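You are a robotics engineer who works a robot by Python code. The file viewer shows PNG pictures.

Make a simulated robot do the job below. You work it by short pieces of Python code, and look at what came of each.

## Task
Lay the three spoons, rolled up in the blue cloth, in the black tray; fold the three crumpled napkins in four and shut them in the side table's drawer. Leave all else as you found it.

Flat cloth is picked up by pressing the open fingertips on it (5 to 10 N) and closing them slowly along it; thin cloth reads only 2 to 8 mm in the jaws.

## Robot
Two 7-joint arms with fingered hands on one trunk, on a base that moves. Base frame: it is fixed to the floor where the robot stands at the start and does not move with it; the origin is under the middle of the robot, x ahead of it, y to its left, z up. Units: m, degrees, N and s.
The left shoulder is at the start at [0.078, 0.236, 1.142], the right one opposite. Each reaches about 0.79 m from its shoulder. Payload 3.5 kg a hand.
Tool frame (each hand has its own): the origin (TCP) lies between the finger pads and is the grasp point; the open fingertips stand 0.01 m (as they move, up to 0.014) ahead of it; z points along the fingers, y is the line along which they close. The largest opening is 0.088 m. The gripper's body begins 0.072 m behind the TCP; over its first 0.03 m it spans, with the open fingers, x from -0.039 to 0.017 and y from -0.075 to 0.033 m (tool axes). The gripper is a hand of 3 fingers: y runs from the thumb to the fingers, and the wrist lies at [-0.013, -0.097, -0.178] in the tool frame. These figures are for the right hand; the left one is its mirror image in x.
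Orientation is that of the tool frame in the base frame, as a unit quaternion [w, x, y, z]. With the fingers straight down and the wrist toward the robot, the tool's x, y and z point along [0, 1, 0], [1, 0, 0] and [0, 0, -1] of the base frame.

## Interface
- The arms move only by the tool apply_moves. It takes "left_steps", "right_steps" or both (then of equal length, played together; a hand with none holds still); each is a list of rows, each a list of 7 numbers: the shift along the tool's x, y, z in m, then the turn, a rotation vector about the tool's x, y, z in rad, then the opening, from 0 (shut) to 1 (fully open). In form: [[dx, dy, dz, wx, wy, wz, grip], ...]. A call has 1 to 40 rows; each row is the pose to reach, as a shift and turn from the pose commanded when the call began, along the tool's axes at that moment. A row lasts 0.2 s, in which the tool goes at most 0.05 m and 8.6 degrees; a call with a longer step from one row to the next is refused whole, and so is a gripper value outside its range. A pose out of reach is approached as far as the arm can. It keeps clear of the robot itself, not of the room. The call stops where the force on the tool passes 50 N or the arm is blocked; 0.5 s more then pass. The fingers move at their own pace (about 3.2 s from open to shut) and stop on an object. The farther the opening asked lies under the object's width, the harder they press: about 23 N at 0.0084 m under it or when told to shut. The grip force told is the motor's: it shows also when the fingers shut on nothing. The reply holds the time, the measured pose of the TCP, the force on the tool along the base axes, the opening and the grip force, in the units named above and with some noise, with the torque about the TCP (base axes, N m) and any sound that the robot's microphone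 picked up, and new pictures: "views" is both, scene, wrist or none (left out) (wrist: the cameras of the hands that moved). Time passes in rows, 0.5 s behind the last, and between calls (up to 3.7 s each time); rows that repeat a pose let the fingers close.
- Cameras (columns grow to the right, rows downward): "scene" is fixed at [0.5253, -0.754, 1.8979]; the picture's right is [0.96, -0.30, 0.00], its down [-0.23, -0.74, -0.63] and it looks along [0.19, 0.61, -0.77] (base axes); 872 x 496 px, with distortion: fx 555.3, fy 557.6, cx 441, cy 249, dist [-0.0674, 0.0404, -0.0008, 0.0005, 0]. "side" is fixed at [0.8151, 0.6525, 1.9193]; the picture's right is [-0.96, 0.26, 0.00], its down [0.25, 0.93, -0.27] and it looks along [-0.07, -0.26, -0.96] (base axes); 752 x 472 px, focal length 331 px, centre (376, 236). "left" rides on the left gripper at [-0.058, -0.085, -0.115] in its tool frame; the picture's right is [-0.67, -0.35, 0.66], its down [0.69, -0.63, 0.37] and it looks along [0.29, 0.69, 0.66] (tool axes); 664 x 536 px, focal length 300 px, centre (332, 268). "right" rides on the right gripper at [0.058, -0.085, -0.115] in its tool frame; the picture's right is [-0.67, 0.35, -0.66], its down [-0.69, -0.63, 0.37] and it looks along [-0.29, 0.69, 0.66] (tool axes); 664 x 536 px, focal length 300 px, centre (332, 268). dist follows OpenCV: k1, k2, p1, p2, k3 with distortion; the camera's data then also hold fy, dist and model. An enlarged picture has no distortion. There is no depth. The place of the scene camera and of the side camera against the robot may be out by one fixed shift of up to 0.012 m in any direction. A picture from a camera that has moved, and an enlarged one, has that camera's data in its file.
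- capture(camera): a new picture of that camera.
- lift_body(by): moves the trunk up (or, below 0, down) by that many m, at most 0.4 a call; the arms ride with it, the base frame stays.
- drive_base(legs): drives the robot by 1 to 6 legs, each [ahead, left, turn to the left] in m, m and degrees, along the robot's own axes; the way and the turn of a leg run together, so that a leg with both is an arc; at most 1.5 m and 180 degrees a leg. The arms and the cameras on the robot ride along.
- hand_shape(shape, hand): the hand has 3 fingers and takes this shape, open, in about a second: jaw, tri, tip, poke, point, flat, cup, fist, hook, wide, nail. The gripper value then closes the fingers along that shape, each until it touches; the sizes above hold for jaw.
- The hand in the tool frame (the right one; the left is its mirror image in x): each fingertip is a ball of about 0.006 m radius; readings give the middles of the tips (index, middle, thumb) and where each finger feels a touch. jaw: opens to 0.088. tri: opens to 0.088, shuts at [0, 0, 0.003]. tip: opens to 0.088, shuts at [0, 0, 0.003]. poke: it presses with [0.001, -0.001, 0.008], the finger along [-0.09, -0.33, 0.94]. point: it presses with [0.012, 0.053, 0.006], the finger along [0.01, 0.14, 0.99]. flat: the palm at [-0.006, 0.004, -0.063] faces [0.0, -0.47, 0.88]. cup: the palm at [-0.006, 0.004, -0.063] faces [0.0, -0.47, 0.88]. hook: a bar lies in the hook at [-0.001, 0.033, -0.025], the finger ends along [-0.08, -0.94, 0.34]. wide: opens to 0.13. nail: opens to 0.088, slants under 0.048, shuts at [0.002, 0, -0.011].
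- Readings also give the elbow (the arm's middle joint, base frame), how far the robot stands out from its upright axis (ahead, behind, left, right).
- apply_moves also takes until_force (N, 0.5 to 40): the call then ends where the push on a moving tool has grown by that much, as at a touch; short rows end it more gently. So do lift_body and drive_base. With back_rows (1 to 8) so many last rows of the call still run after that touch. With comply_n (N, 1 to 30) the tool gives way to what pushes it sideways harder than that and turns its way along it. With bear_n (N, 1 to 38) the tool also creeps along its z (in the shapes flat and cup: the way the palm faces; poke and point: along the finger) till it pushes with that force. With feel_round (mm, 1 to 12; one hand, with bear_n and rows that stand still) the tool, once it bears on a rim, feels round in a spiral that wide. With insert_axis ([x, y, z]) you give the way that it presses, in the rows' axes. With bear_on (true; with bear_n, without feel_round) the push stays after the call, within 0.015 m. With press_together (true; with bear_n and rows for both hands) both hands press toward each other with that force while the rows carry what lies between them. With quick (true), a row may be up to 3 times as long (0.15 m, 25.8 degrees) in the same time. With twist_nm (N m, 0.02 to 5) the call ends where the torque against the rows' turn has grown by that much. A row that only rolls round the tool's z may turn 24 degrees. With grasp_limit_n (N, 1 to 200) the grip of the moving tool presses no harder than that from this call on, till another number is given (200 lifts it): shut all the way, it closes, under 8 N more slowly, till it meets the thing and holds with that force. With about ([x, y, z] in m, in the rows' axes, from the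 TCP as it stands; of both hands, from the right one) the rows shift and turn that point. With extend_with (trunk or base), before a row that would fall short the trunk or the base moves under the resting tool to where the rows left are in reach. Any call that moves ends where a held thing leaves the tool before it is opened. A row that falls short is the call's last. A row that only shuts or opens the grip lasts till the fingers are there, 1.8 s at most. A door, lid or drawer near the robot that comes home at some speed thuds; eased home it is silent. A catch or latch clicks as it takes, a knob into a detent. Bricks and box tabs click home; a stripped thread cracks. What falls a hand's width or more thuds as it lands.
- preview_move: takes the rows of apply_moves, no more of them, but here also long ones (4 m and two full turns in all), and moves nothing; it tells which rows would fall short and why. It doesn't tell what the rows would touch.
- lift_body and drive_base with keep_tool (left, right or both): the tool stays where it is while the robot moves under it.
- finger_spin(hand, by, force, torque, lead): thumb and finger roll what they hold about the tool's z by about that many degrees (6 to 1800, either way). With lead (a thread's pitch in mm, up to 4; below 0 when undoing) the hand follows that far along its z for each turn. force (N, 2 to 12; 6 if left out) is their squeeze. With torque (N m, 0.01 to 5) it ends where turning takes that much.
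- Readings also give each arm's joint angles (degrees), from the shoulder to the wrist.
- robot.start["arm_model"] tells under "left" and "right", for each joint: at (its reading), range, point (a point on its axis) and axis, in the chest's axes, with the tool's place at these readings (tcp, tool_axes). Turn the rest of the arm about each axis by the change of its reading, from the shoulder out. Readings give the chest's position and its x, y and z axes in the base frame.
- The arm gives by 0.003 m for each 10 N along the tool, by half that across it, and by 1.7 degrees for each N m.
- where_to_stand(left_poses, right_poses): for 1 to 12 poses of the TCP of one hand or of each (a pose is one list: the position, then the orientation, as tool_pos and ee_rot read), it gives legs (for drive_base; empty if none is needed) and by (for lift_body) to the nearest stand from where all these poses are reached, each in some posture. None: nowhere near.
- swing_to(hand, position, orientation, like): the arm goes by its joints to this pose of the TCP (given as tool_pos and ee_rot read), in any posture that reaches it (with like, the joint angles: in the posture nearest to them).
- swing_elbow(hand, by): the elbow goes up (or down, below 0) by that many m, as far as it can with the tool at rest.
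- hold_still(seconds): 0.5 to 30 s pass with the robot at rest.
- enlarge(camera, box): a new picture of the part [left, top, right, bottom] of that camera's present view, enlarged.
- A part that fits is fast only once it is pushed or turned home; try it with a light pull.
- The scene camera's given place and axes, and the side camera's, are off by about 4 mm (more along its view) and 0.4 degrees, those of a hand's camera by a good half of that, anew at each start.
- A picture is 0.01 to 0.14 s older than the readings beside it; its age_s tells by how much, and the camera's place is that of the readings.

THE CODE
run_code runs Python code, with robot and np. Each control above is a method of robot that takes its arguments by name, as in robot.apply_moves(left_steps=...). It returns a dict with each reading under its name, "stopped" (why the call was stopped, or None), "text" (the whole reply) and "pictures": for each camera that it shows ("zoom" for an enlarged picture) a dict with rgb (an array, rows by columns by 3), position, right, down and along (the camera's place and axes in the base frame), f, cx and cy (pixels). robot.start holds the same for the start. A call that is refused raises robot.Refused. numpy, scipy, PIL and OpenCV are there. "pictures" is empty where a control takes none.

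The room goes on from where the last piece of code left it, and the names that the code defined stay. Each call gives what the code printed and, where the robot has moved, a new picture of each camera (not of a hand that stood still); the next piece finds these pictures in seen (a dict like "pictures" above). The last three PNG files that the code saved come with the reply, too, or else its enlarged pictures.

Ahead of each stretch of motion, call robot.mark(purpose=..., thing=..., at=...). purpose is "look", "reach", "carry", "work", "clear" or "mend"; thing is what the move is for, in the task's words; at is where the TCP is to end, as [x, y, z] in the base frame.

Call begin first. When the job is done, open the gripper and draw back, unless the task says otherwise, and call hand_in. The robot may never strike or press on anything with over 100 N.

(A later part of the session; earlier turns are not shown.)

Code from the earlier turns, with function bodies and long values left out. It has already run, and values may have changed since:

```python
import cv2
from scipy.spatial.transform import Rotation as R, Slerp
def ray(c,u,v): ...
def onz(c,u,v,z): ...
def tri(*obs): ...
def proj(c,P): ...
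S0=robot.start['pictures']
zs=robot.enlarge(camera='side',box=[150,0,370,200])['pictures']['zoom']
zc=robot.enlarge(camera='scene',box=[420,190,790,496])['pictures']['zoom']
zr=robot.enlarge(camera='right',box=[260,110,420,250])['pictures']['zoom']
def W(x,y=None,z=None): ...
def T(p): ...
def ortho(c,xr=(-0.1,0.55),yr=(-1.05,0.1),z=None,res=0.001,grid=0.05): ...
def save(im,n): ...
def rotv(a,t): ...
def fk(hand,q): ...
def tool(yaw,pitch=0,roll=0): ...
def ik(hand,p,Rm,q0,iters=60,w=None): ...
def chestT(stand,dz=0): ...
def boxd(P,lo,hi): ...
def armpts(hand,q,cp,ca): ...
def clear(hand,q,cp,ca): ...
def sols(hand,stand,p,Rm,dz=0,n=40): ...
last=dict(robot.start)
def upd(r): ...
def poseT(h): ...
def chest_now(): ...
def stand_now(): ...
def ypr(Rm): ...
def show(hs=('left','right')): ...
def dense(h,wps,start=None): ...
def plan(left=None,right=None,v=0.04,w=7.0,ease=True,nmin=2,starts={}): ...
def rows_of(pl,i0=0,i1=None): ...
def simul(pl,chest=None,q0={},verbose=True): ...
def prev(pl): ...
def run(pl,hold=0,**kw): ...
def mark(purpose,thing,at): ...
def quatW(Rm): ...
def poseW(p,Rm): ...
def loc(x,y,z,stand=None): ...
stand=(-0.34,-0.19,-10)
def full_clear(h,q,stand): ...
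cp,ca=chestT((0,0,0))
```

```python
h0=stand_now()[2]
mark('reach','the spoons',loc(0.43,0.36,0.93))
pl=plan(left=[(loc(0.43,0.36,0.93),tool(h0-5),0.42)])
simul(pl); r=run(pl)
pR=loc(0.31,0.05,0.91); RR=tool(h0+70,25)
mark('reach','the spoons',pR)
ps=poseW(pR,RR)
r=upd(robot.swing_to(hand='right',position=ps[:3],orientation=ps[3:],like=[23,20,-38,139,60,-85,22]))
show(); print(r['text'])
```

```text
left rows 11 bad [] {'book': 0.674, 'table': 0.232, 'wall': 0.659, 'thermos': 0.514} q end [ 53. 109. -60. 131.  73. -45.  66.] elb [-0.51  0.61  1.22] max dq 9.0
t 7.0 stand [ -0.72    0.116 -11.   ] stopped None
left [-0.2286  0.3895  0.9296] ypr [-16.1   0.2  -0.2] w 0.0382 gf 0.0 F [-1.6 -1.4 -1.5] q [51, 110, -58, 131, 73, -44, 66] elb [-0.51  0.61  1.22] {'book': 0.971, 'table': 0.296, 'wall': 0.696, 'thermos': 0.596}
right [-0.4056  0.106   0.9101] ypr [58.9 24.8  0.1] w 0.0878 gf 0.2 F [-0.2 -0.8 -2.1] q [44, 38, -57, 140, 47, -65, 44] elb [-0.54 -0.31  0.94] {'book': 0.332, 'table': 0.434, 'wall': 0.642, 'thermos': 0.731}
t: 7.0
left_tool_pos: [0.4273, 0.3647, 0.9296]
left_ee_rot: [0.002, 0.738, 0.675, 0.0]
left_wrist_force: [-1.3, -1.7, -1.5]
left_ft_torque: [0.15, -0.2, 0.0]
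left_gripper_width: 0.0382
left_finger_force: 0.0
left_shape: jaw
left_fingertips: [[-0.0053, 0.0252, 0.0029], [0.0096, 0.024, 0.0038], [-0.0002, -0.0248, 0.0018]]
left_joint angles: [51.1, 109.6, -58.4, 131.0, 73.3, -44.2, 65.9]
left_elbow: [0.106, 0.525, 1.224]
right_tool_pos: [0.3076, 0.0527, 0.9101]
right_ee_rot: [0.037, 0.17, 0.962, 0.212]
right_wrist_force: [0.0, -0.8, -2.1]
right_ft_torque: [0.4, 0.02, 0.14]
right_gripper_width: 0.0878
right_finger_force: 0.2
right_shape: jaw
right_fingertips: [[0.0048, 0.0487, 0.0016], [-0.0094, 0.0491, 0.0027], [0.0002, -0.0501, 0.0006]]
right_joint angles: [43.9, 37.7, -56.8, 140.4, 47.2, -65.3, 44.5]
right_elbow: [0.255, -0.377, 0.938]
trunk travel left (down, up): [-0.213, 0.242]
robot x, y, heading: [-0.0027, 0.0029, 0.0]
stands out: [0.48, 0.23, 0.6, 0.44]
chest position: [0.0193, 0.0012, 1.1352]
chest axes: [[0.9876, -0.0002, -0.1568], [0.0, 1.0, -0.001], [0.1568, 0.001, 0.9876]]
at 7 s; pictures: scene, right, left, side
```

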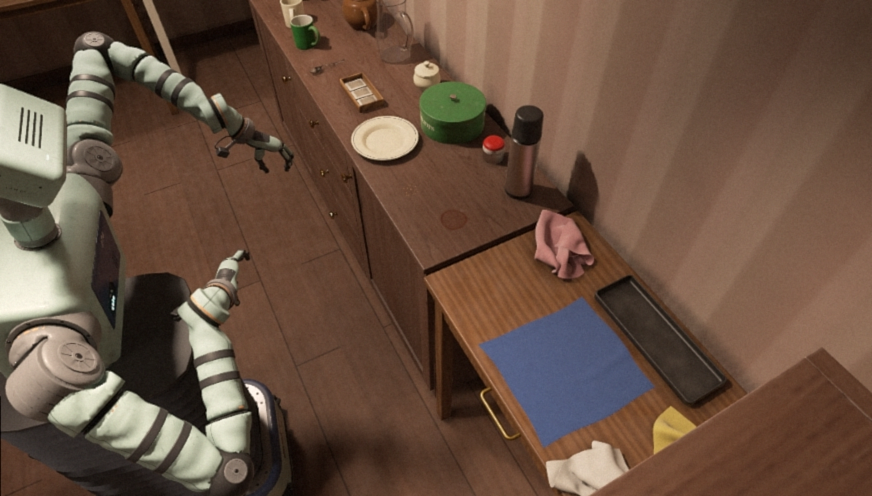

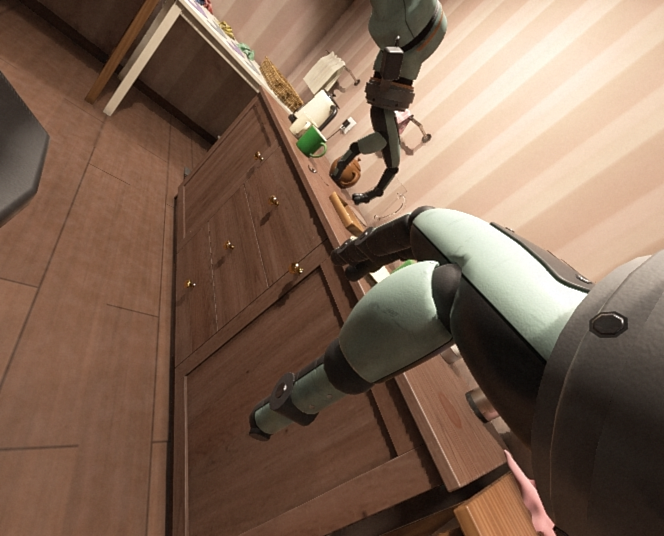

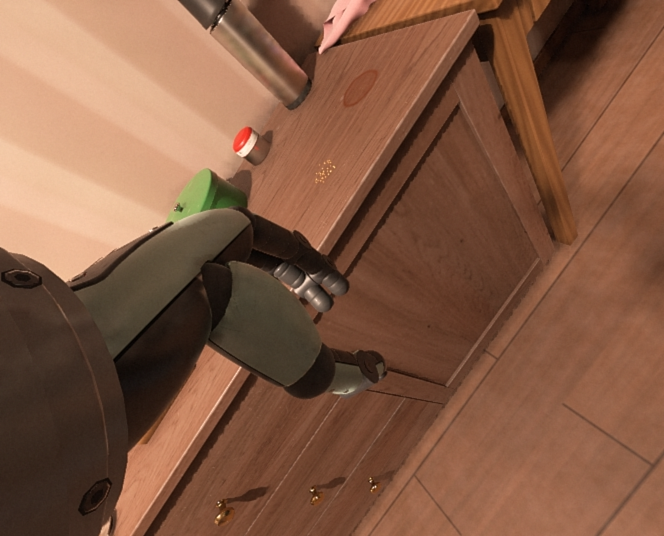

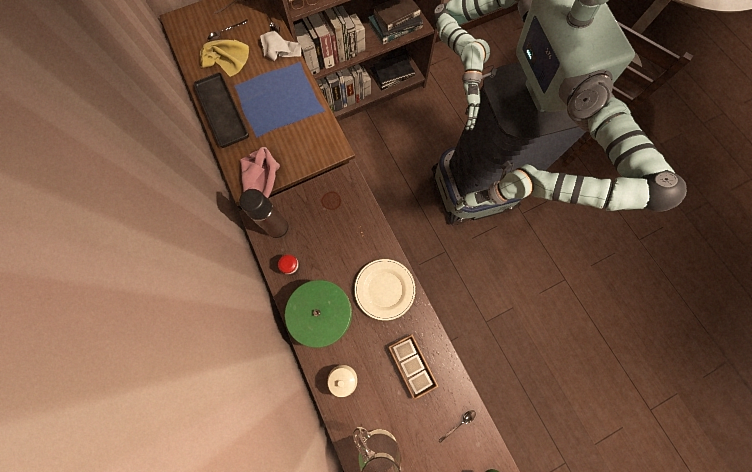

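```python
r=upd(robot.swing_elbow(hand='right',by=-0.08)); show(['right']); print(last['stands out'], last['right_elbow'])
print([round(full_clear('right',last['right_joint angles'],s),3) for s in [(-0.28,-0.27,-78),(-0.30,-0.24,-55),(-0.32,-0.21,-30),(-0.34,-0.19,-10)]])
def leg_to(target,frm=None,mode='twist'):
    s=stand_now() if frm is None else np.array(frm,float); a=np.radians(s[2]); d=np.array(target[:2])-s[:2]
    dl=np.array([np.cos(a)*d[0]+np.sin(a)*d[1],-np.sin(a)*d[0]+np.cos(a)*d[1]]); th=np.radians(target[2]-s[2])
    if mode=='twist' and abs(th)>1e-4:
        V=np.array([[np.sin(th),-(1-np.cos(th))],[1-np.cos(th),np.sin(th)]])/th; dl=np.linalg.solve(V,dl)
    return [float(dl[0]),float(dl[1]),float(np.degrees(th))]
def leg_path(leg,frm=None,mode='twist',n=10):
    s=stand_now() if frm is None else np.array(frm,float); a=np.radians(s[2]); out=[]
    for u in np.linspace(0,1,n+1):
        th=np.radians(leg[2])*u; d=np.array(leg[:2])*u
        if mode=='twist' and abs(th)>1e-6: d=np.array([[np.sin(th),-(1-np.cos(th))],[1-np.cos(th),np.sin(th)]])/th@d
        out.append((s[0]+np.cos(a)*d[0]-np.sin(a)*d[1],s[1]+np.sin(a)*d[0]+np.cos(a)*d[1],s[2]+np.degrees(th)))
    return np.array(out)
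lg=leg_to((-0.45,-0.09,-55))
print(lg)
for m in ['twist','direct']:
    P=leg_path(lg,mode=m); print(m,P[-1],min(full_clear('right',last['right_joint angles'],s) for s in P),[min(clear('left',last['left_joint angles'],*chestT(s))[0][k] for s in P) for k in ['book','thermos','wall']])
```

```text
t 8.1 stand [ -0.72    0.116 -11.   ] stopped None
right [-0.4055  0.1064  0.91  ] ypr [59.1 24.9  0. ] w 0.0878 gf 0.0 F [-1.2 -1.2 -1.4] q [26, 21, -41, 139, 58, -83, 25] elb [-0.61 -0.23  0.86] {'book': 0.405, 'table': 0.434, 'wall': 0.715, 'thermos': 0.731}
[0.48, 0.23, 0.6, 0.39] [0.174, -0.318, 0.86]
[0.083, 0.069, 0.063, 0.103]
[0.34706686269255466, -0.026828546155190133, -44.0]
twist [ -0.45  -0.09 -55.  ] 0.219 [0.46, 0.274, 0.351]
direct [ -0.3841   0.0238 -55.    ] 0.331 [0.587, 0.19, 0.286]
at 8 s; pictures: scene, side
```

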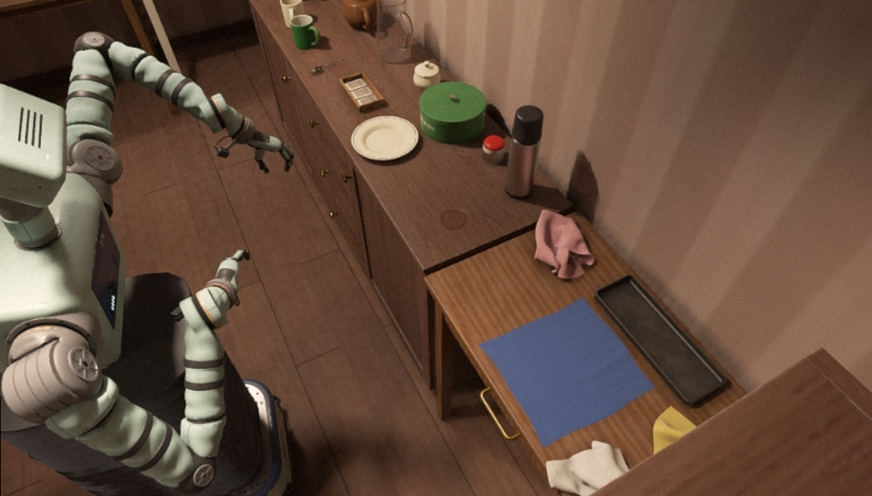

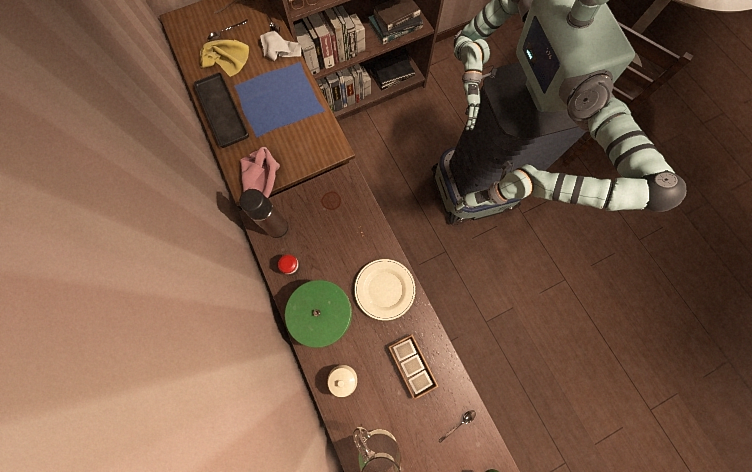

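```python
ref_sp=robot.enlarge(camera='side',box=[190,0,310,75])['pictures']['zoom']
mark('reach','the spoons',loc(0.43,0.36,0.93,(-0.28,-0.27,-77)))
r=upd(robot.drive_base(legs=[lg])); show()
save(ortho(ref_sp,xr=(0,0.4),yr=(-1.0,-0.5),res=0.0004,z=0.818),'z1.png')
```

```text
t 11.1 stand [ -0.444  -0.094 -55.5  ] stopped None
left [ 0.0948 -0.2402  0.9298] ypr [-60.5   0.2  -0.2] w 0.0382 gf 0.1 F [-0.5  0.5  0.6] q [51, 110, -58, 131, 73, -44, 66] elb [0.04 0.12 1.22] {'book': 0.455, 'table': 0.171, 'wall': 0.351, 'thermos': 0.272}
right [-0.2298 -0.3183  0.9102] ypr [14.5 24.9  0.1] w 0.0878 gf 0.0 F [-1.1  0.  -2.1] q [26, 21, -41, 140, 58, -83, 25] elb [-0.61 -0.42  0.86] {'book': 0.218, 'table': 0.3, 'wall': 0.528, 'thermos': 0.731}
at 11 s; pictures: scene, right, left, side, z1.png
```

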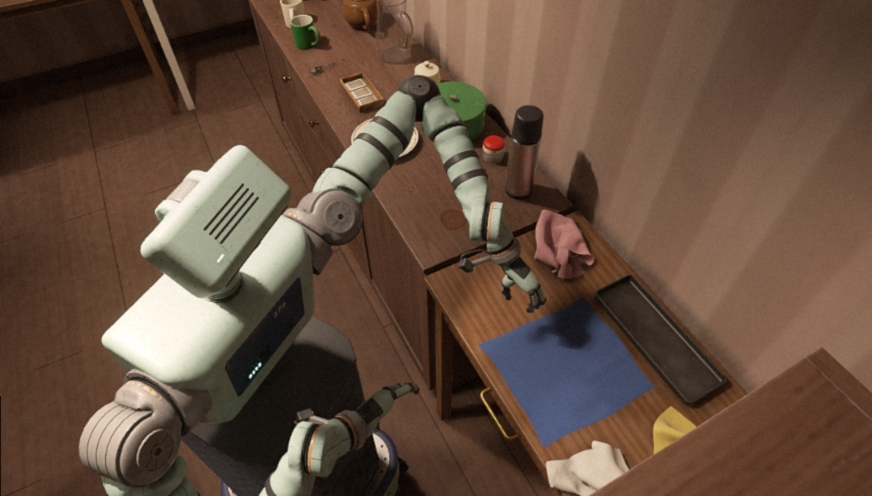

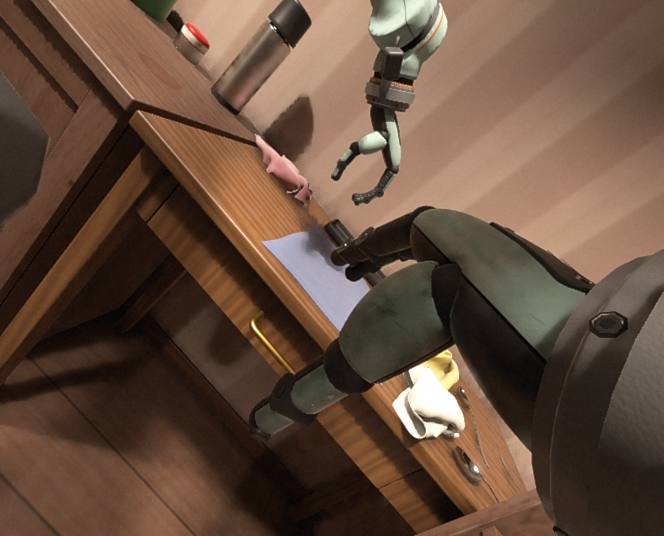

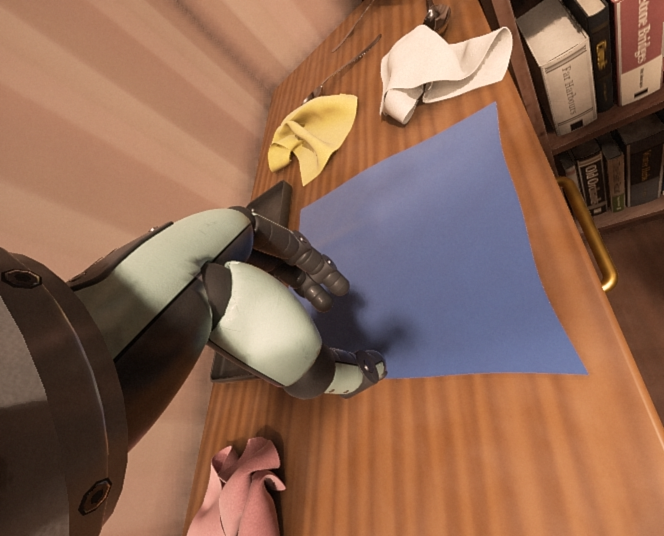

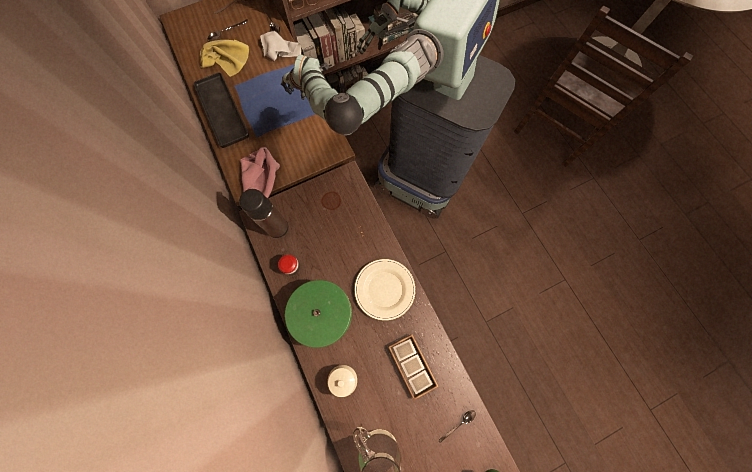

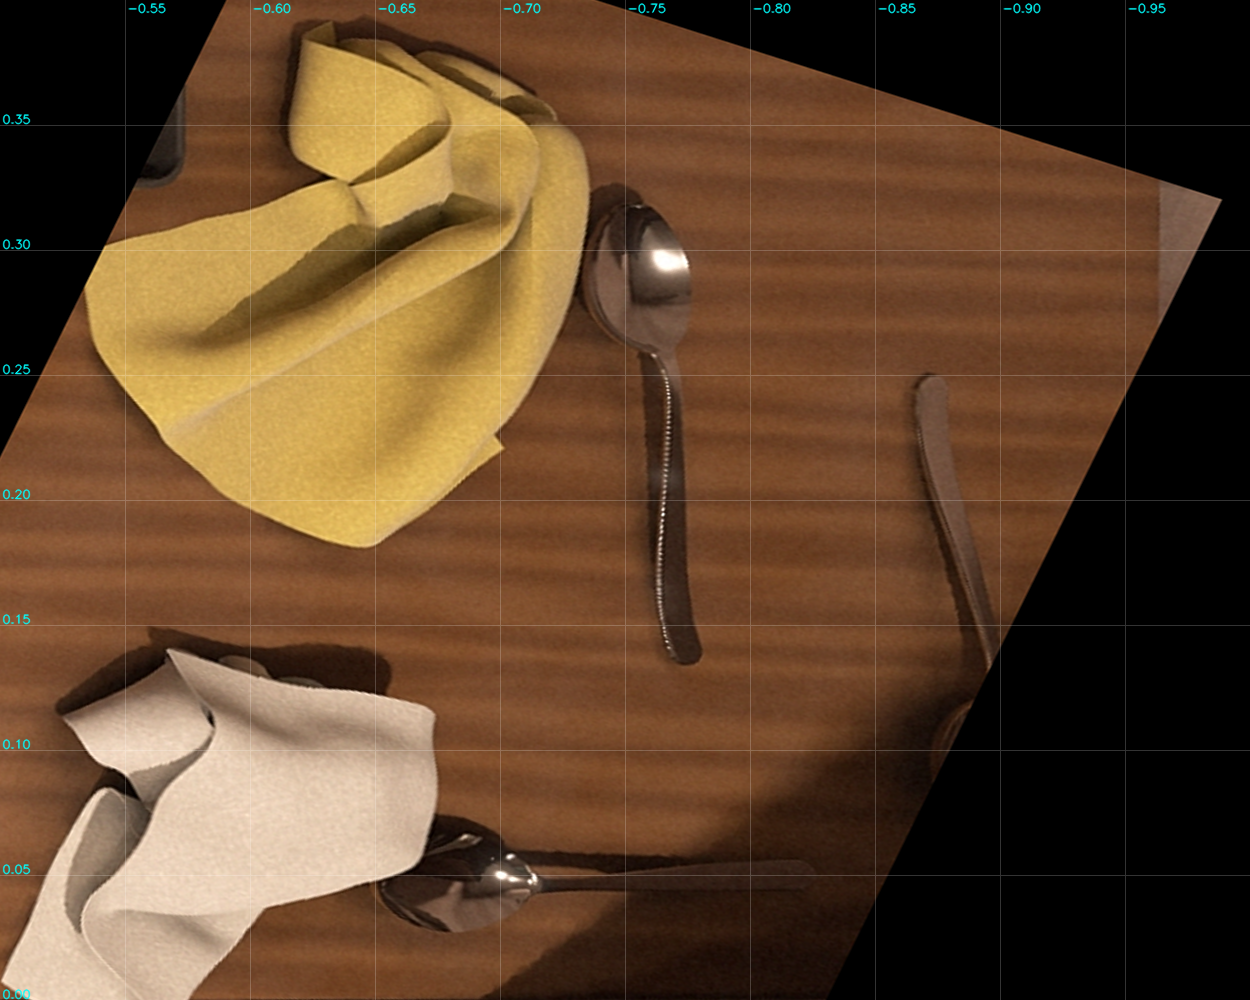

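```python
L1=seen['left']; R1=seen['right']
zl=robot.enlarge(camera='left',box=[260,0,540,200])['pictures']['zoom']
save(cv2.resize(zl['rgb'],None,fx=2,fy=2,interpolation=cv2.INTER_CUBIC),'z1.png')
zr2=robot.enlarge(camera='right',box=[380,340,560,536])['pictures']['zoom']
save(cv2.resize(zr2['rgb'],None,fx=2,fy=2,interpolation=cv2.INTER_CUBIC),'z2.png')
zr3=robot.enlarge(camera='right',box=[100,100,460,536])['pictures']['zoom']
save(cv2.resize(zr3['rgb'],None,fx=2,fy=2,interpolation=cv2.INTER_CUBIC),'z3.png')
for n,a,b,c in [('FL',(588,374),(1061/2,524/2),(453/2,495/2)),('FR',(496,101),(944/2,292/2),(666/2,829/2)),('BR',(301,208),(633/2,404/2),(1025/2,636/2))]:
    p,e=tri((L1,*a),(zs,*b),(zc,*c)); print(n,T(p),e, T(onz(L1,*a,0.81)))
```

```text
FL [ 0.0165 -0.223   0.8121] [0.0072, 0.0043, 0.0033] [ 0.0094 -0.2243  0.81  ]
FR [ 0.0131 -0.4818  0.8079] [0.0077, 0.0033, 0.0045] [ 0.0059 -0.4751  0.81  ]
BR [ 0.2948 -0.4929  0.8059] [0.0084, 0.0033, 0.0064] [ 0.2778 -0.4841  0.81  ]
at 11 s; pictures: z1.png, z2.png, z3.png
```

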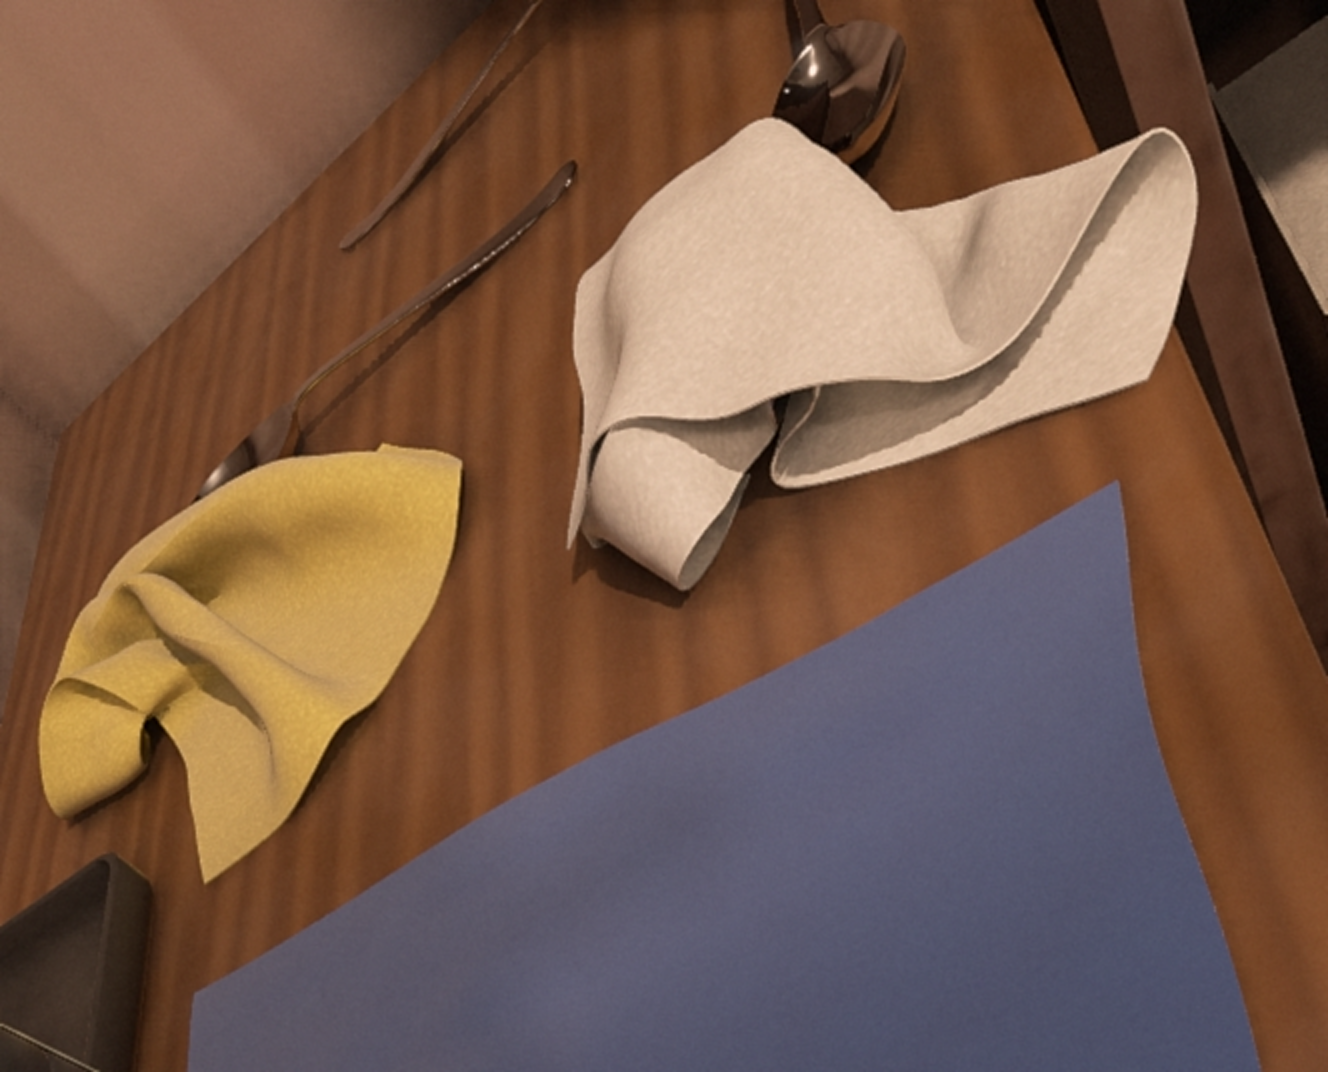

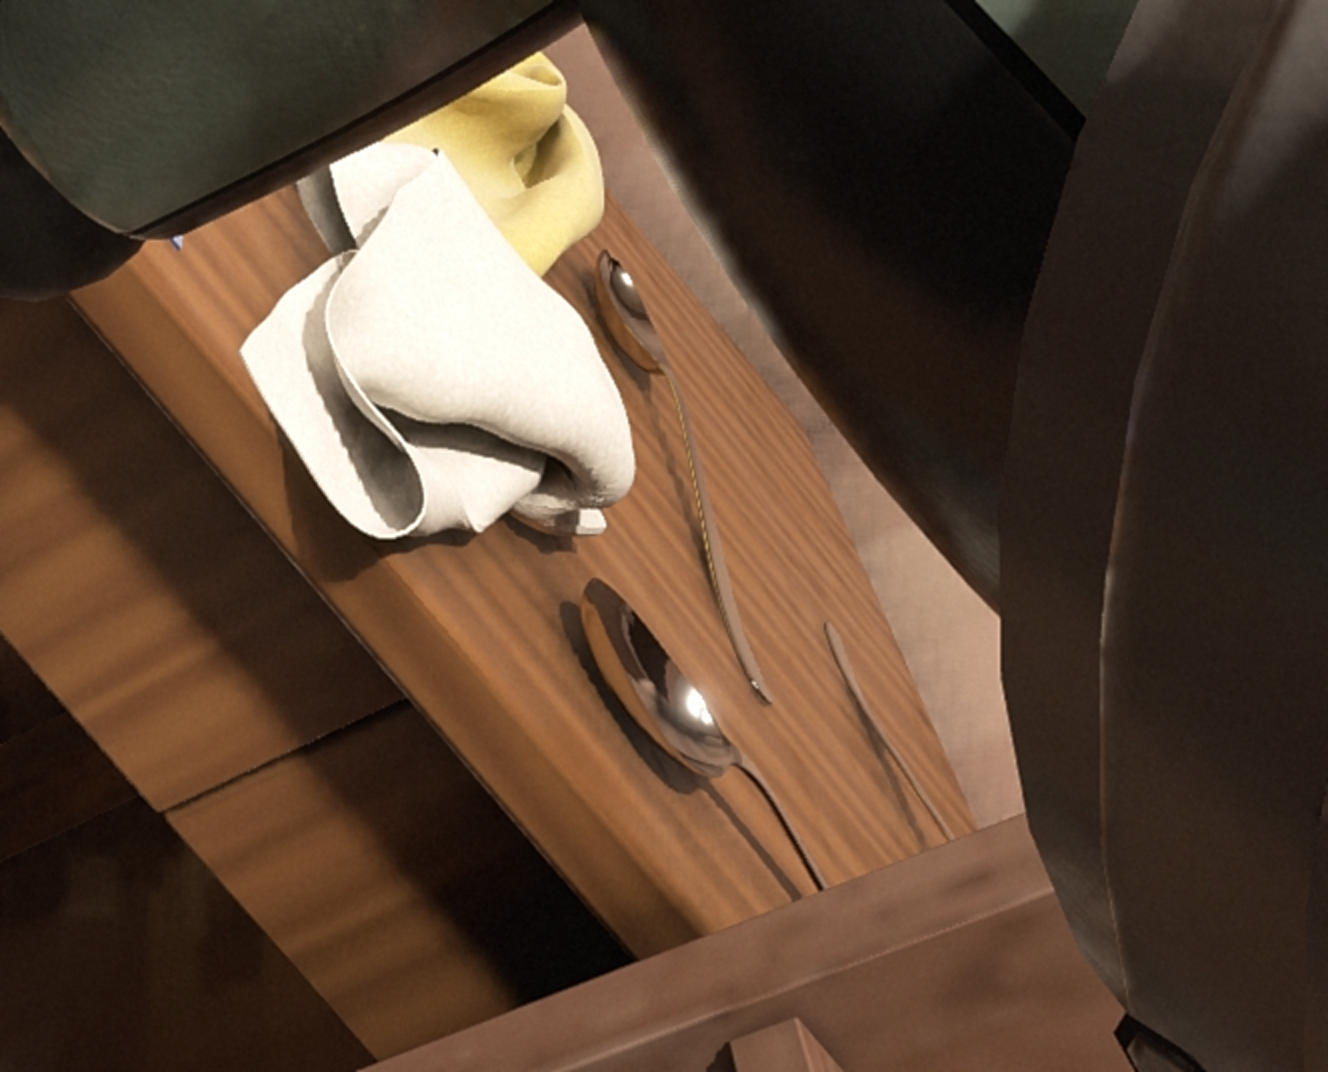

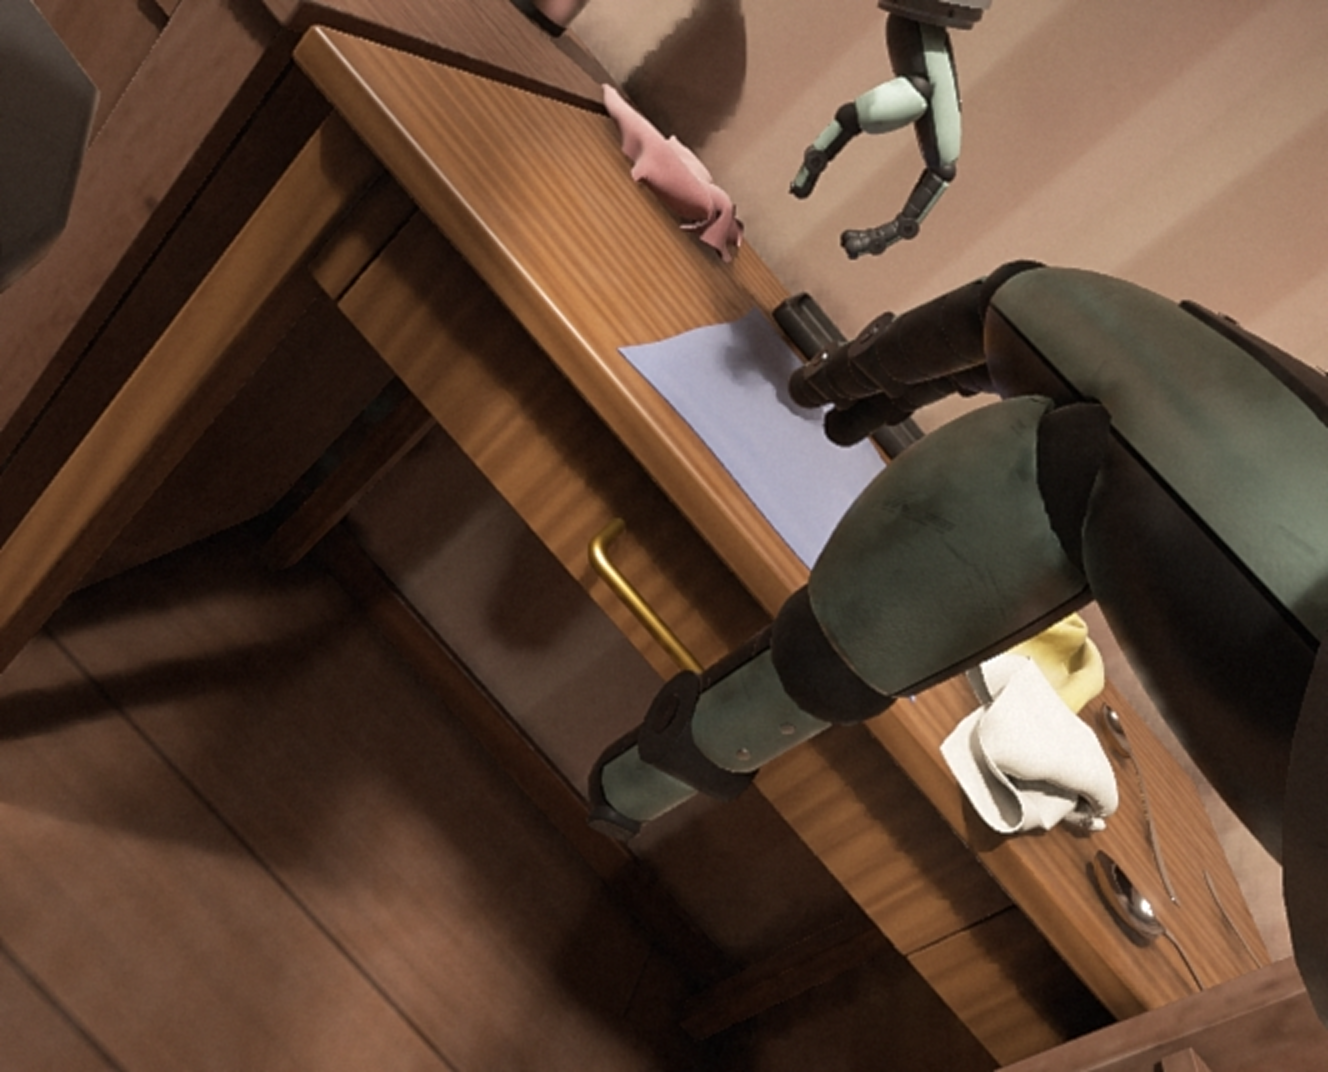

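```python
from scipy.optimize import least_squares
CAL={k:np.zeros(6) for k in ['scene','side','left','right']}
def fix(c,name,cal=None):
    x=(cal or CAL)[name]; c=dict(c)
    if c.get('fixed'): return c
    M=np.stack([c['right'],c['down'],c['along']],1)
    U,_,Vt=np.linalg.svd(M);M=U@Vt
    c['position']=np.array(c['position'])+(x[:3] if name in('scene','side') else M@x[:3])
    M=M@R.from_rotvec(x[3:]).as_matrix(); c['right'],c['down'],c['along']=M.T; c['fixed']=True
    return c
h=lambda u,v:(u/2-0.25,v/2-0.25)
OBS={
'cFL':[(L1,'left',(588,374)),(zs,'side',h(1061,524)),(zc,'scene',h(453,495)),(zr3,'right',h(618,348)),(S0['right'],'right',(303,84))],
'cFR':[(zl,'left',h(1117,480)),(zs,'side',h(944,292)),(zc,'scene',h(666,829)),(zr2,'right',h(179,250))],
'cBR':[(zl,'left',h(193,993)),(zs,'side',h(633,404)),(zc,'scene',h(1025,636)),(S0['right'],'right',(428,140))],
'cBL':[(zs,'side',h(738,648)),(zc,'scene',h(787,344)),(S0['right'],'right',(346,31)),(S0['left'],'left',(329,32))],
'y1':[(zl,'left',h(205,884)),(zs,'side',h(613,362)),(zc,'scene',h(1079,699))],
'w1':[(zl,'left',h(1147,379)),(zs,'side',h(946,265)),(zc,'scene',h(673,877)),(zr2,'right',h(240,351))],
'Bend':[(zl,'left',h(573,163)),(zr2,'right',h(768,701)),(zs,'side',h(693,95))],
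'Cend':[(zl,'left',h(343,248)),(zr2,'right',h(828,623)),(zs,'side',h(540,62))],
'tFL':[(zr3,'right',h(318,27)),(zs,'side',h(1198,733)),(zc,'scene',h(281,283))],
'tBR':[(zl,'left',h(65,428)),(zs,'side',h(280,75)),(zr2,'right',h(812,440))],
'hL':[(zr,'right',(207,238)),(zc,'scene',h(466,655)),(zr3,'right',h(598,552)),(L1,'left',(611,282))],
}
def calib(OBS,known={}):
    names=list(OBS); P0=np.array([tri(*[(c,*uv) for c,n,uv in OBS[k]])[0] for k in names])
    cams=['scene','side','left','right']
    def unpack(x): 
        cal={n:x[6*i:6*i+6].copy() for i,n in enumerate(cams)}
        for n in cams[:2]: cal[n][:3]+=x[24:27]
        return cal,x[27:].reshape(-1,3)
    def res(x,info=False):
        cal,P=unpack(x); r=[]
        for k,p in zip(names,P):
            for c,n,uv in OBS[k]:
                o,d=ray(fix(c,n,cal),*uv); e=np.cross(p-o,d); r.extend(e/(0.0007+0.0007*np.linalg.norm(p-o)))
                if info and np.linalg.norm(e)>0.002: print(k,n,round(np.linalg.norm(e),4))
            if k in known: r.extend((p-known[k])/0.0012)
        for i,n in enumerate(cams):
            r.extend(x[6*i:6*i+3]/(0.004 if i<2 else 0.002)); r.extend(x[6*i+3:6*i+6]/np.radians(0.35 if i<2 else 0.2))
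        r.extend(x[24:27]/0.007)
        return np.array(r)
    s=least_squares(res,np.r_[np.zeros(27),P0.ravel()],loss='soft_l1',x_scale=0.003); res(s.x,True)
    cal,P=unpack(s.x)
    for k,p in zip(names,P): print(k,T(p))
    for n in cams: print(n,cal[n][:3]*1000,np.degrees(cal[n][3:]))
    return cal
CAL=calib(OBS)
```

```text
cBR right 0.0104
Cend side 0.0025
tBR side 0.0032
cFL [ 0.011  -0.2263  0.8025]
cFR [ 0.0079 -0.487   0.8019]
cBR [ 0.2906 -0.4963  0.8007]
cBL [ 0.2934 -0.2338  0.8031]
y1 [ 0.2912 -0.5438  0.8015]
w1 [-0.0037 -0.512   0.8017]
Bend [ 0.1265 -0.7861  0.8041]
Cend [ 0.2393 -0.8779  0.805 ]
tFL [-0.0084 -0.0034  0.798 ]
tBR [ 0.4564 -0.9848  0.7995]
hL [-0.0217 -0.3054  0.7287]
scene [-6.0089 -2.5157 -1.9115] [-0.3094 -0.0205  0.0742]
side [-5.8949 -1.3143 -2.0738] [-0.0235  0.1091 -0.0193]
left [-0.2414  0.4322  0.3046] [ 0.193  -0.2167 -0.1284]
right [ 1.6366  0.8354 -0.8307] [-0.0611  0.0397 -0.0545]
at 11 s; pictures: none, as the robot has not moved
```

```python
O=W(-0.009,-0.004,0); ZT=0.800
OBS['cBR']=OBS['cBR'][:3]
def cam(name): return fix(robot.capture(camera=name)['pictures'][name],name)
def zoom(name,box): return fix(robot.enlarge(camera=name,box=[int(b) for b in box])['pictures']['zoom'],name)
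def zoomT(name,pts,pad=10):
    c=cam(name); uv=proj(c,np.array([W(p) for p in pts])); H,Wd=c['rgb'].shape[:2]
    return zoom(name,[max(0,uv[:,0].min()-pad),max(0,uv[:,1].min()-pad),min(Wd,uv[:,0].max()+pad),min(H,uv[:,1].max()+pad)])
def boxpts(xr,yr,zr=(0.8,0.83)): return [(x,y,z) for x in xr for y in yr for z in zr]
ref_sp=fix(ref_sp,'side')
lg=leg_to((-0.285,-0.27,-77)); P=leg_path(lg)
print(lg,min(full_clear('right',last['right_joint angles'],s) for s in P),[min(clear('left',last['left_joint angles'],*chestT(s))[0][k] for s in P) for k in ['book','thermos','wall']])
r=upd(robot.drive_base(legs=[lg])); show()
```

```text
[0.22626178499952976, 0.06521529819140183, -21.5] 0.083 [0.188, 0.228, 0.167]
t 13.5 stand [ -0.287  -0.268 -77.1  ] stopped None
left [ 0.162  -0.6037  0.9298] ypr [-82.1   0.2  -0.2] w 0.0382 gf 0.1 F [-1.4  1.6 -0.8] q [51, 110, -58, 131, 73, -44, 66] elb [ 0.25 -0.25  1.22] {'book': 0.188, 'table': 0.172, 'wall': 0.171, 'thermos': 0.356}
right [-0.1686 -0.5571  0.9102] ypr [-7.  24.9  0.1] w 0.0878 gf 0.1 F [-0.6  0.8 -1.8] q [26, 21, -41, 140, 58, -83, 25] elb [-0.56 -0.51  0.86] {'book': 0.088, 'table': 0.249, 'wall': 0.398, 'thermos': 0.831}
at 13 s; pictures: scene, right, left, side
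```

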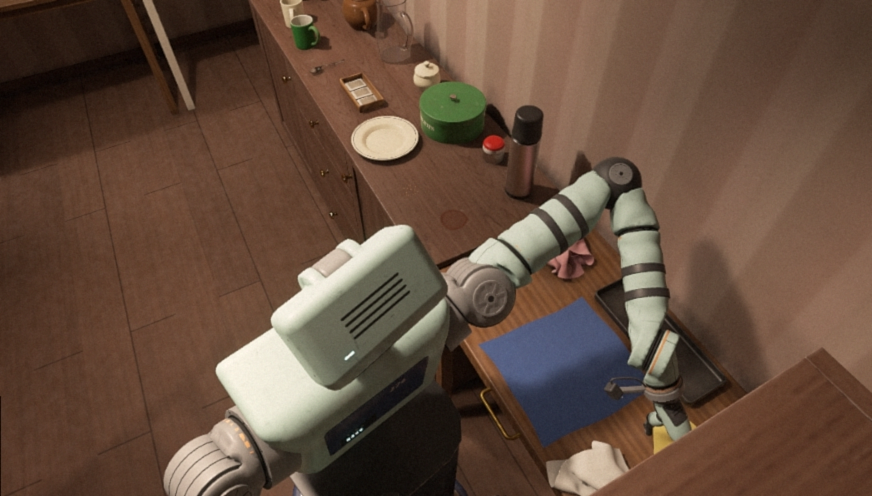

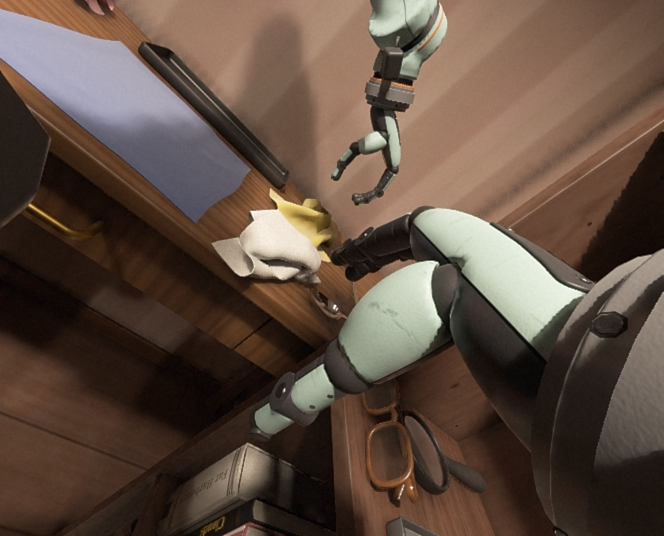

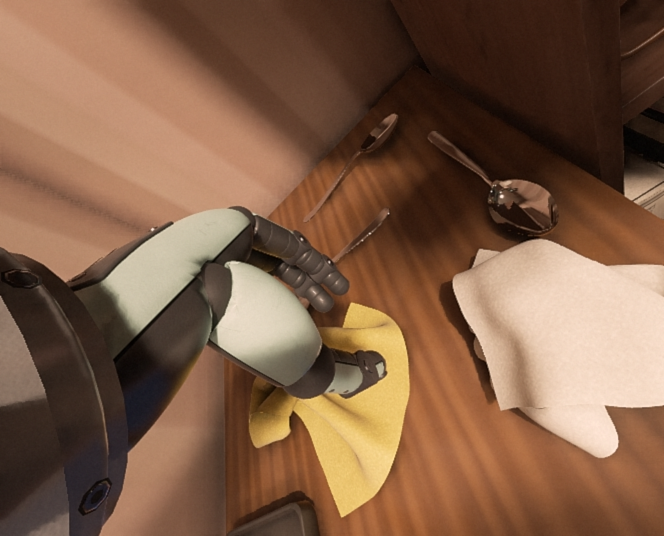

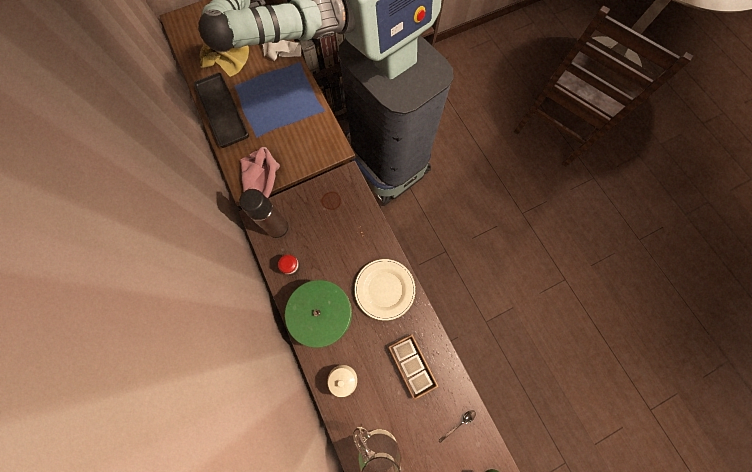

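```python
L2=fix(seen['left'],'left')
zl2=zoom('left',[290,80,580,260])
save(cv2.resize(zl2['rgb'],None,fx=2,fy=2,interpolation=cv2.INTER_CUBIC),'z1.png')
save(ortho(zl2,xr=(-0.06,0.3),yr=(-1.0,-0.62),res=0.0004,z=0.812),'z2.png')
save(ortho(ref_sp,xr=(-0.06,0.36),yr=(-1.0,-0.62),res=0.0004,z=0.812),'z3.png')
zl=fix(zl,'left'); zr2=fix(zr2,'right')
```

```text
at 13 s; pictures: z1.png, z2.png, z3.png
```

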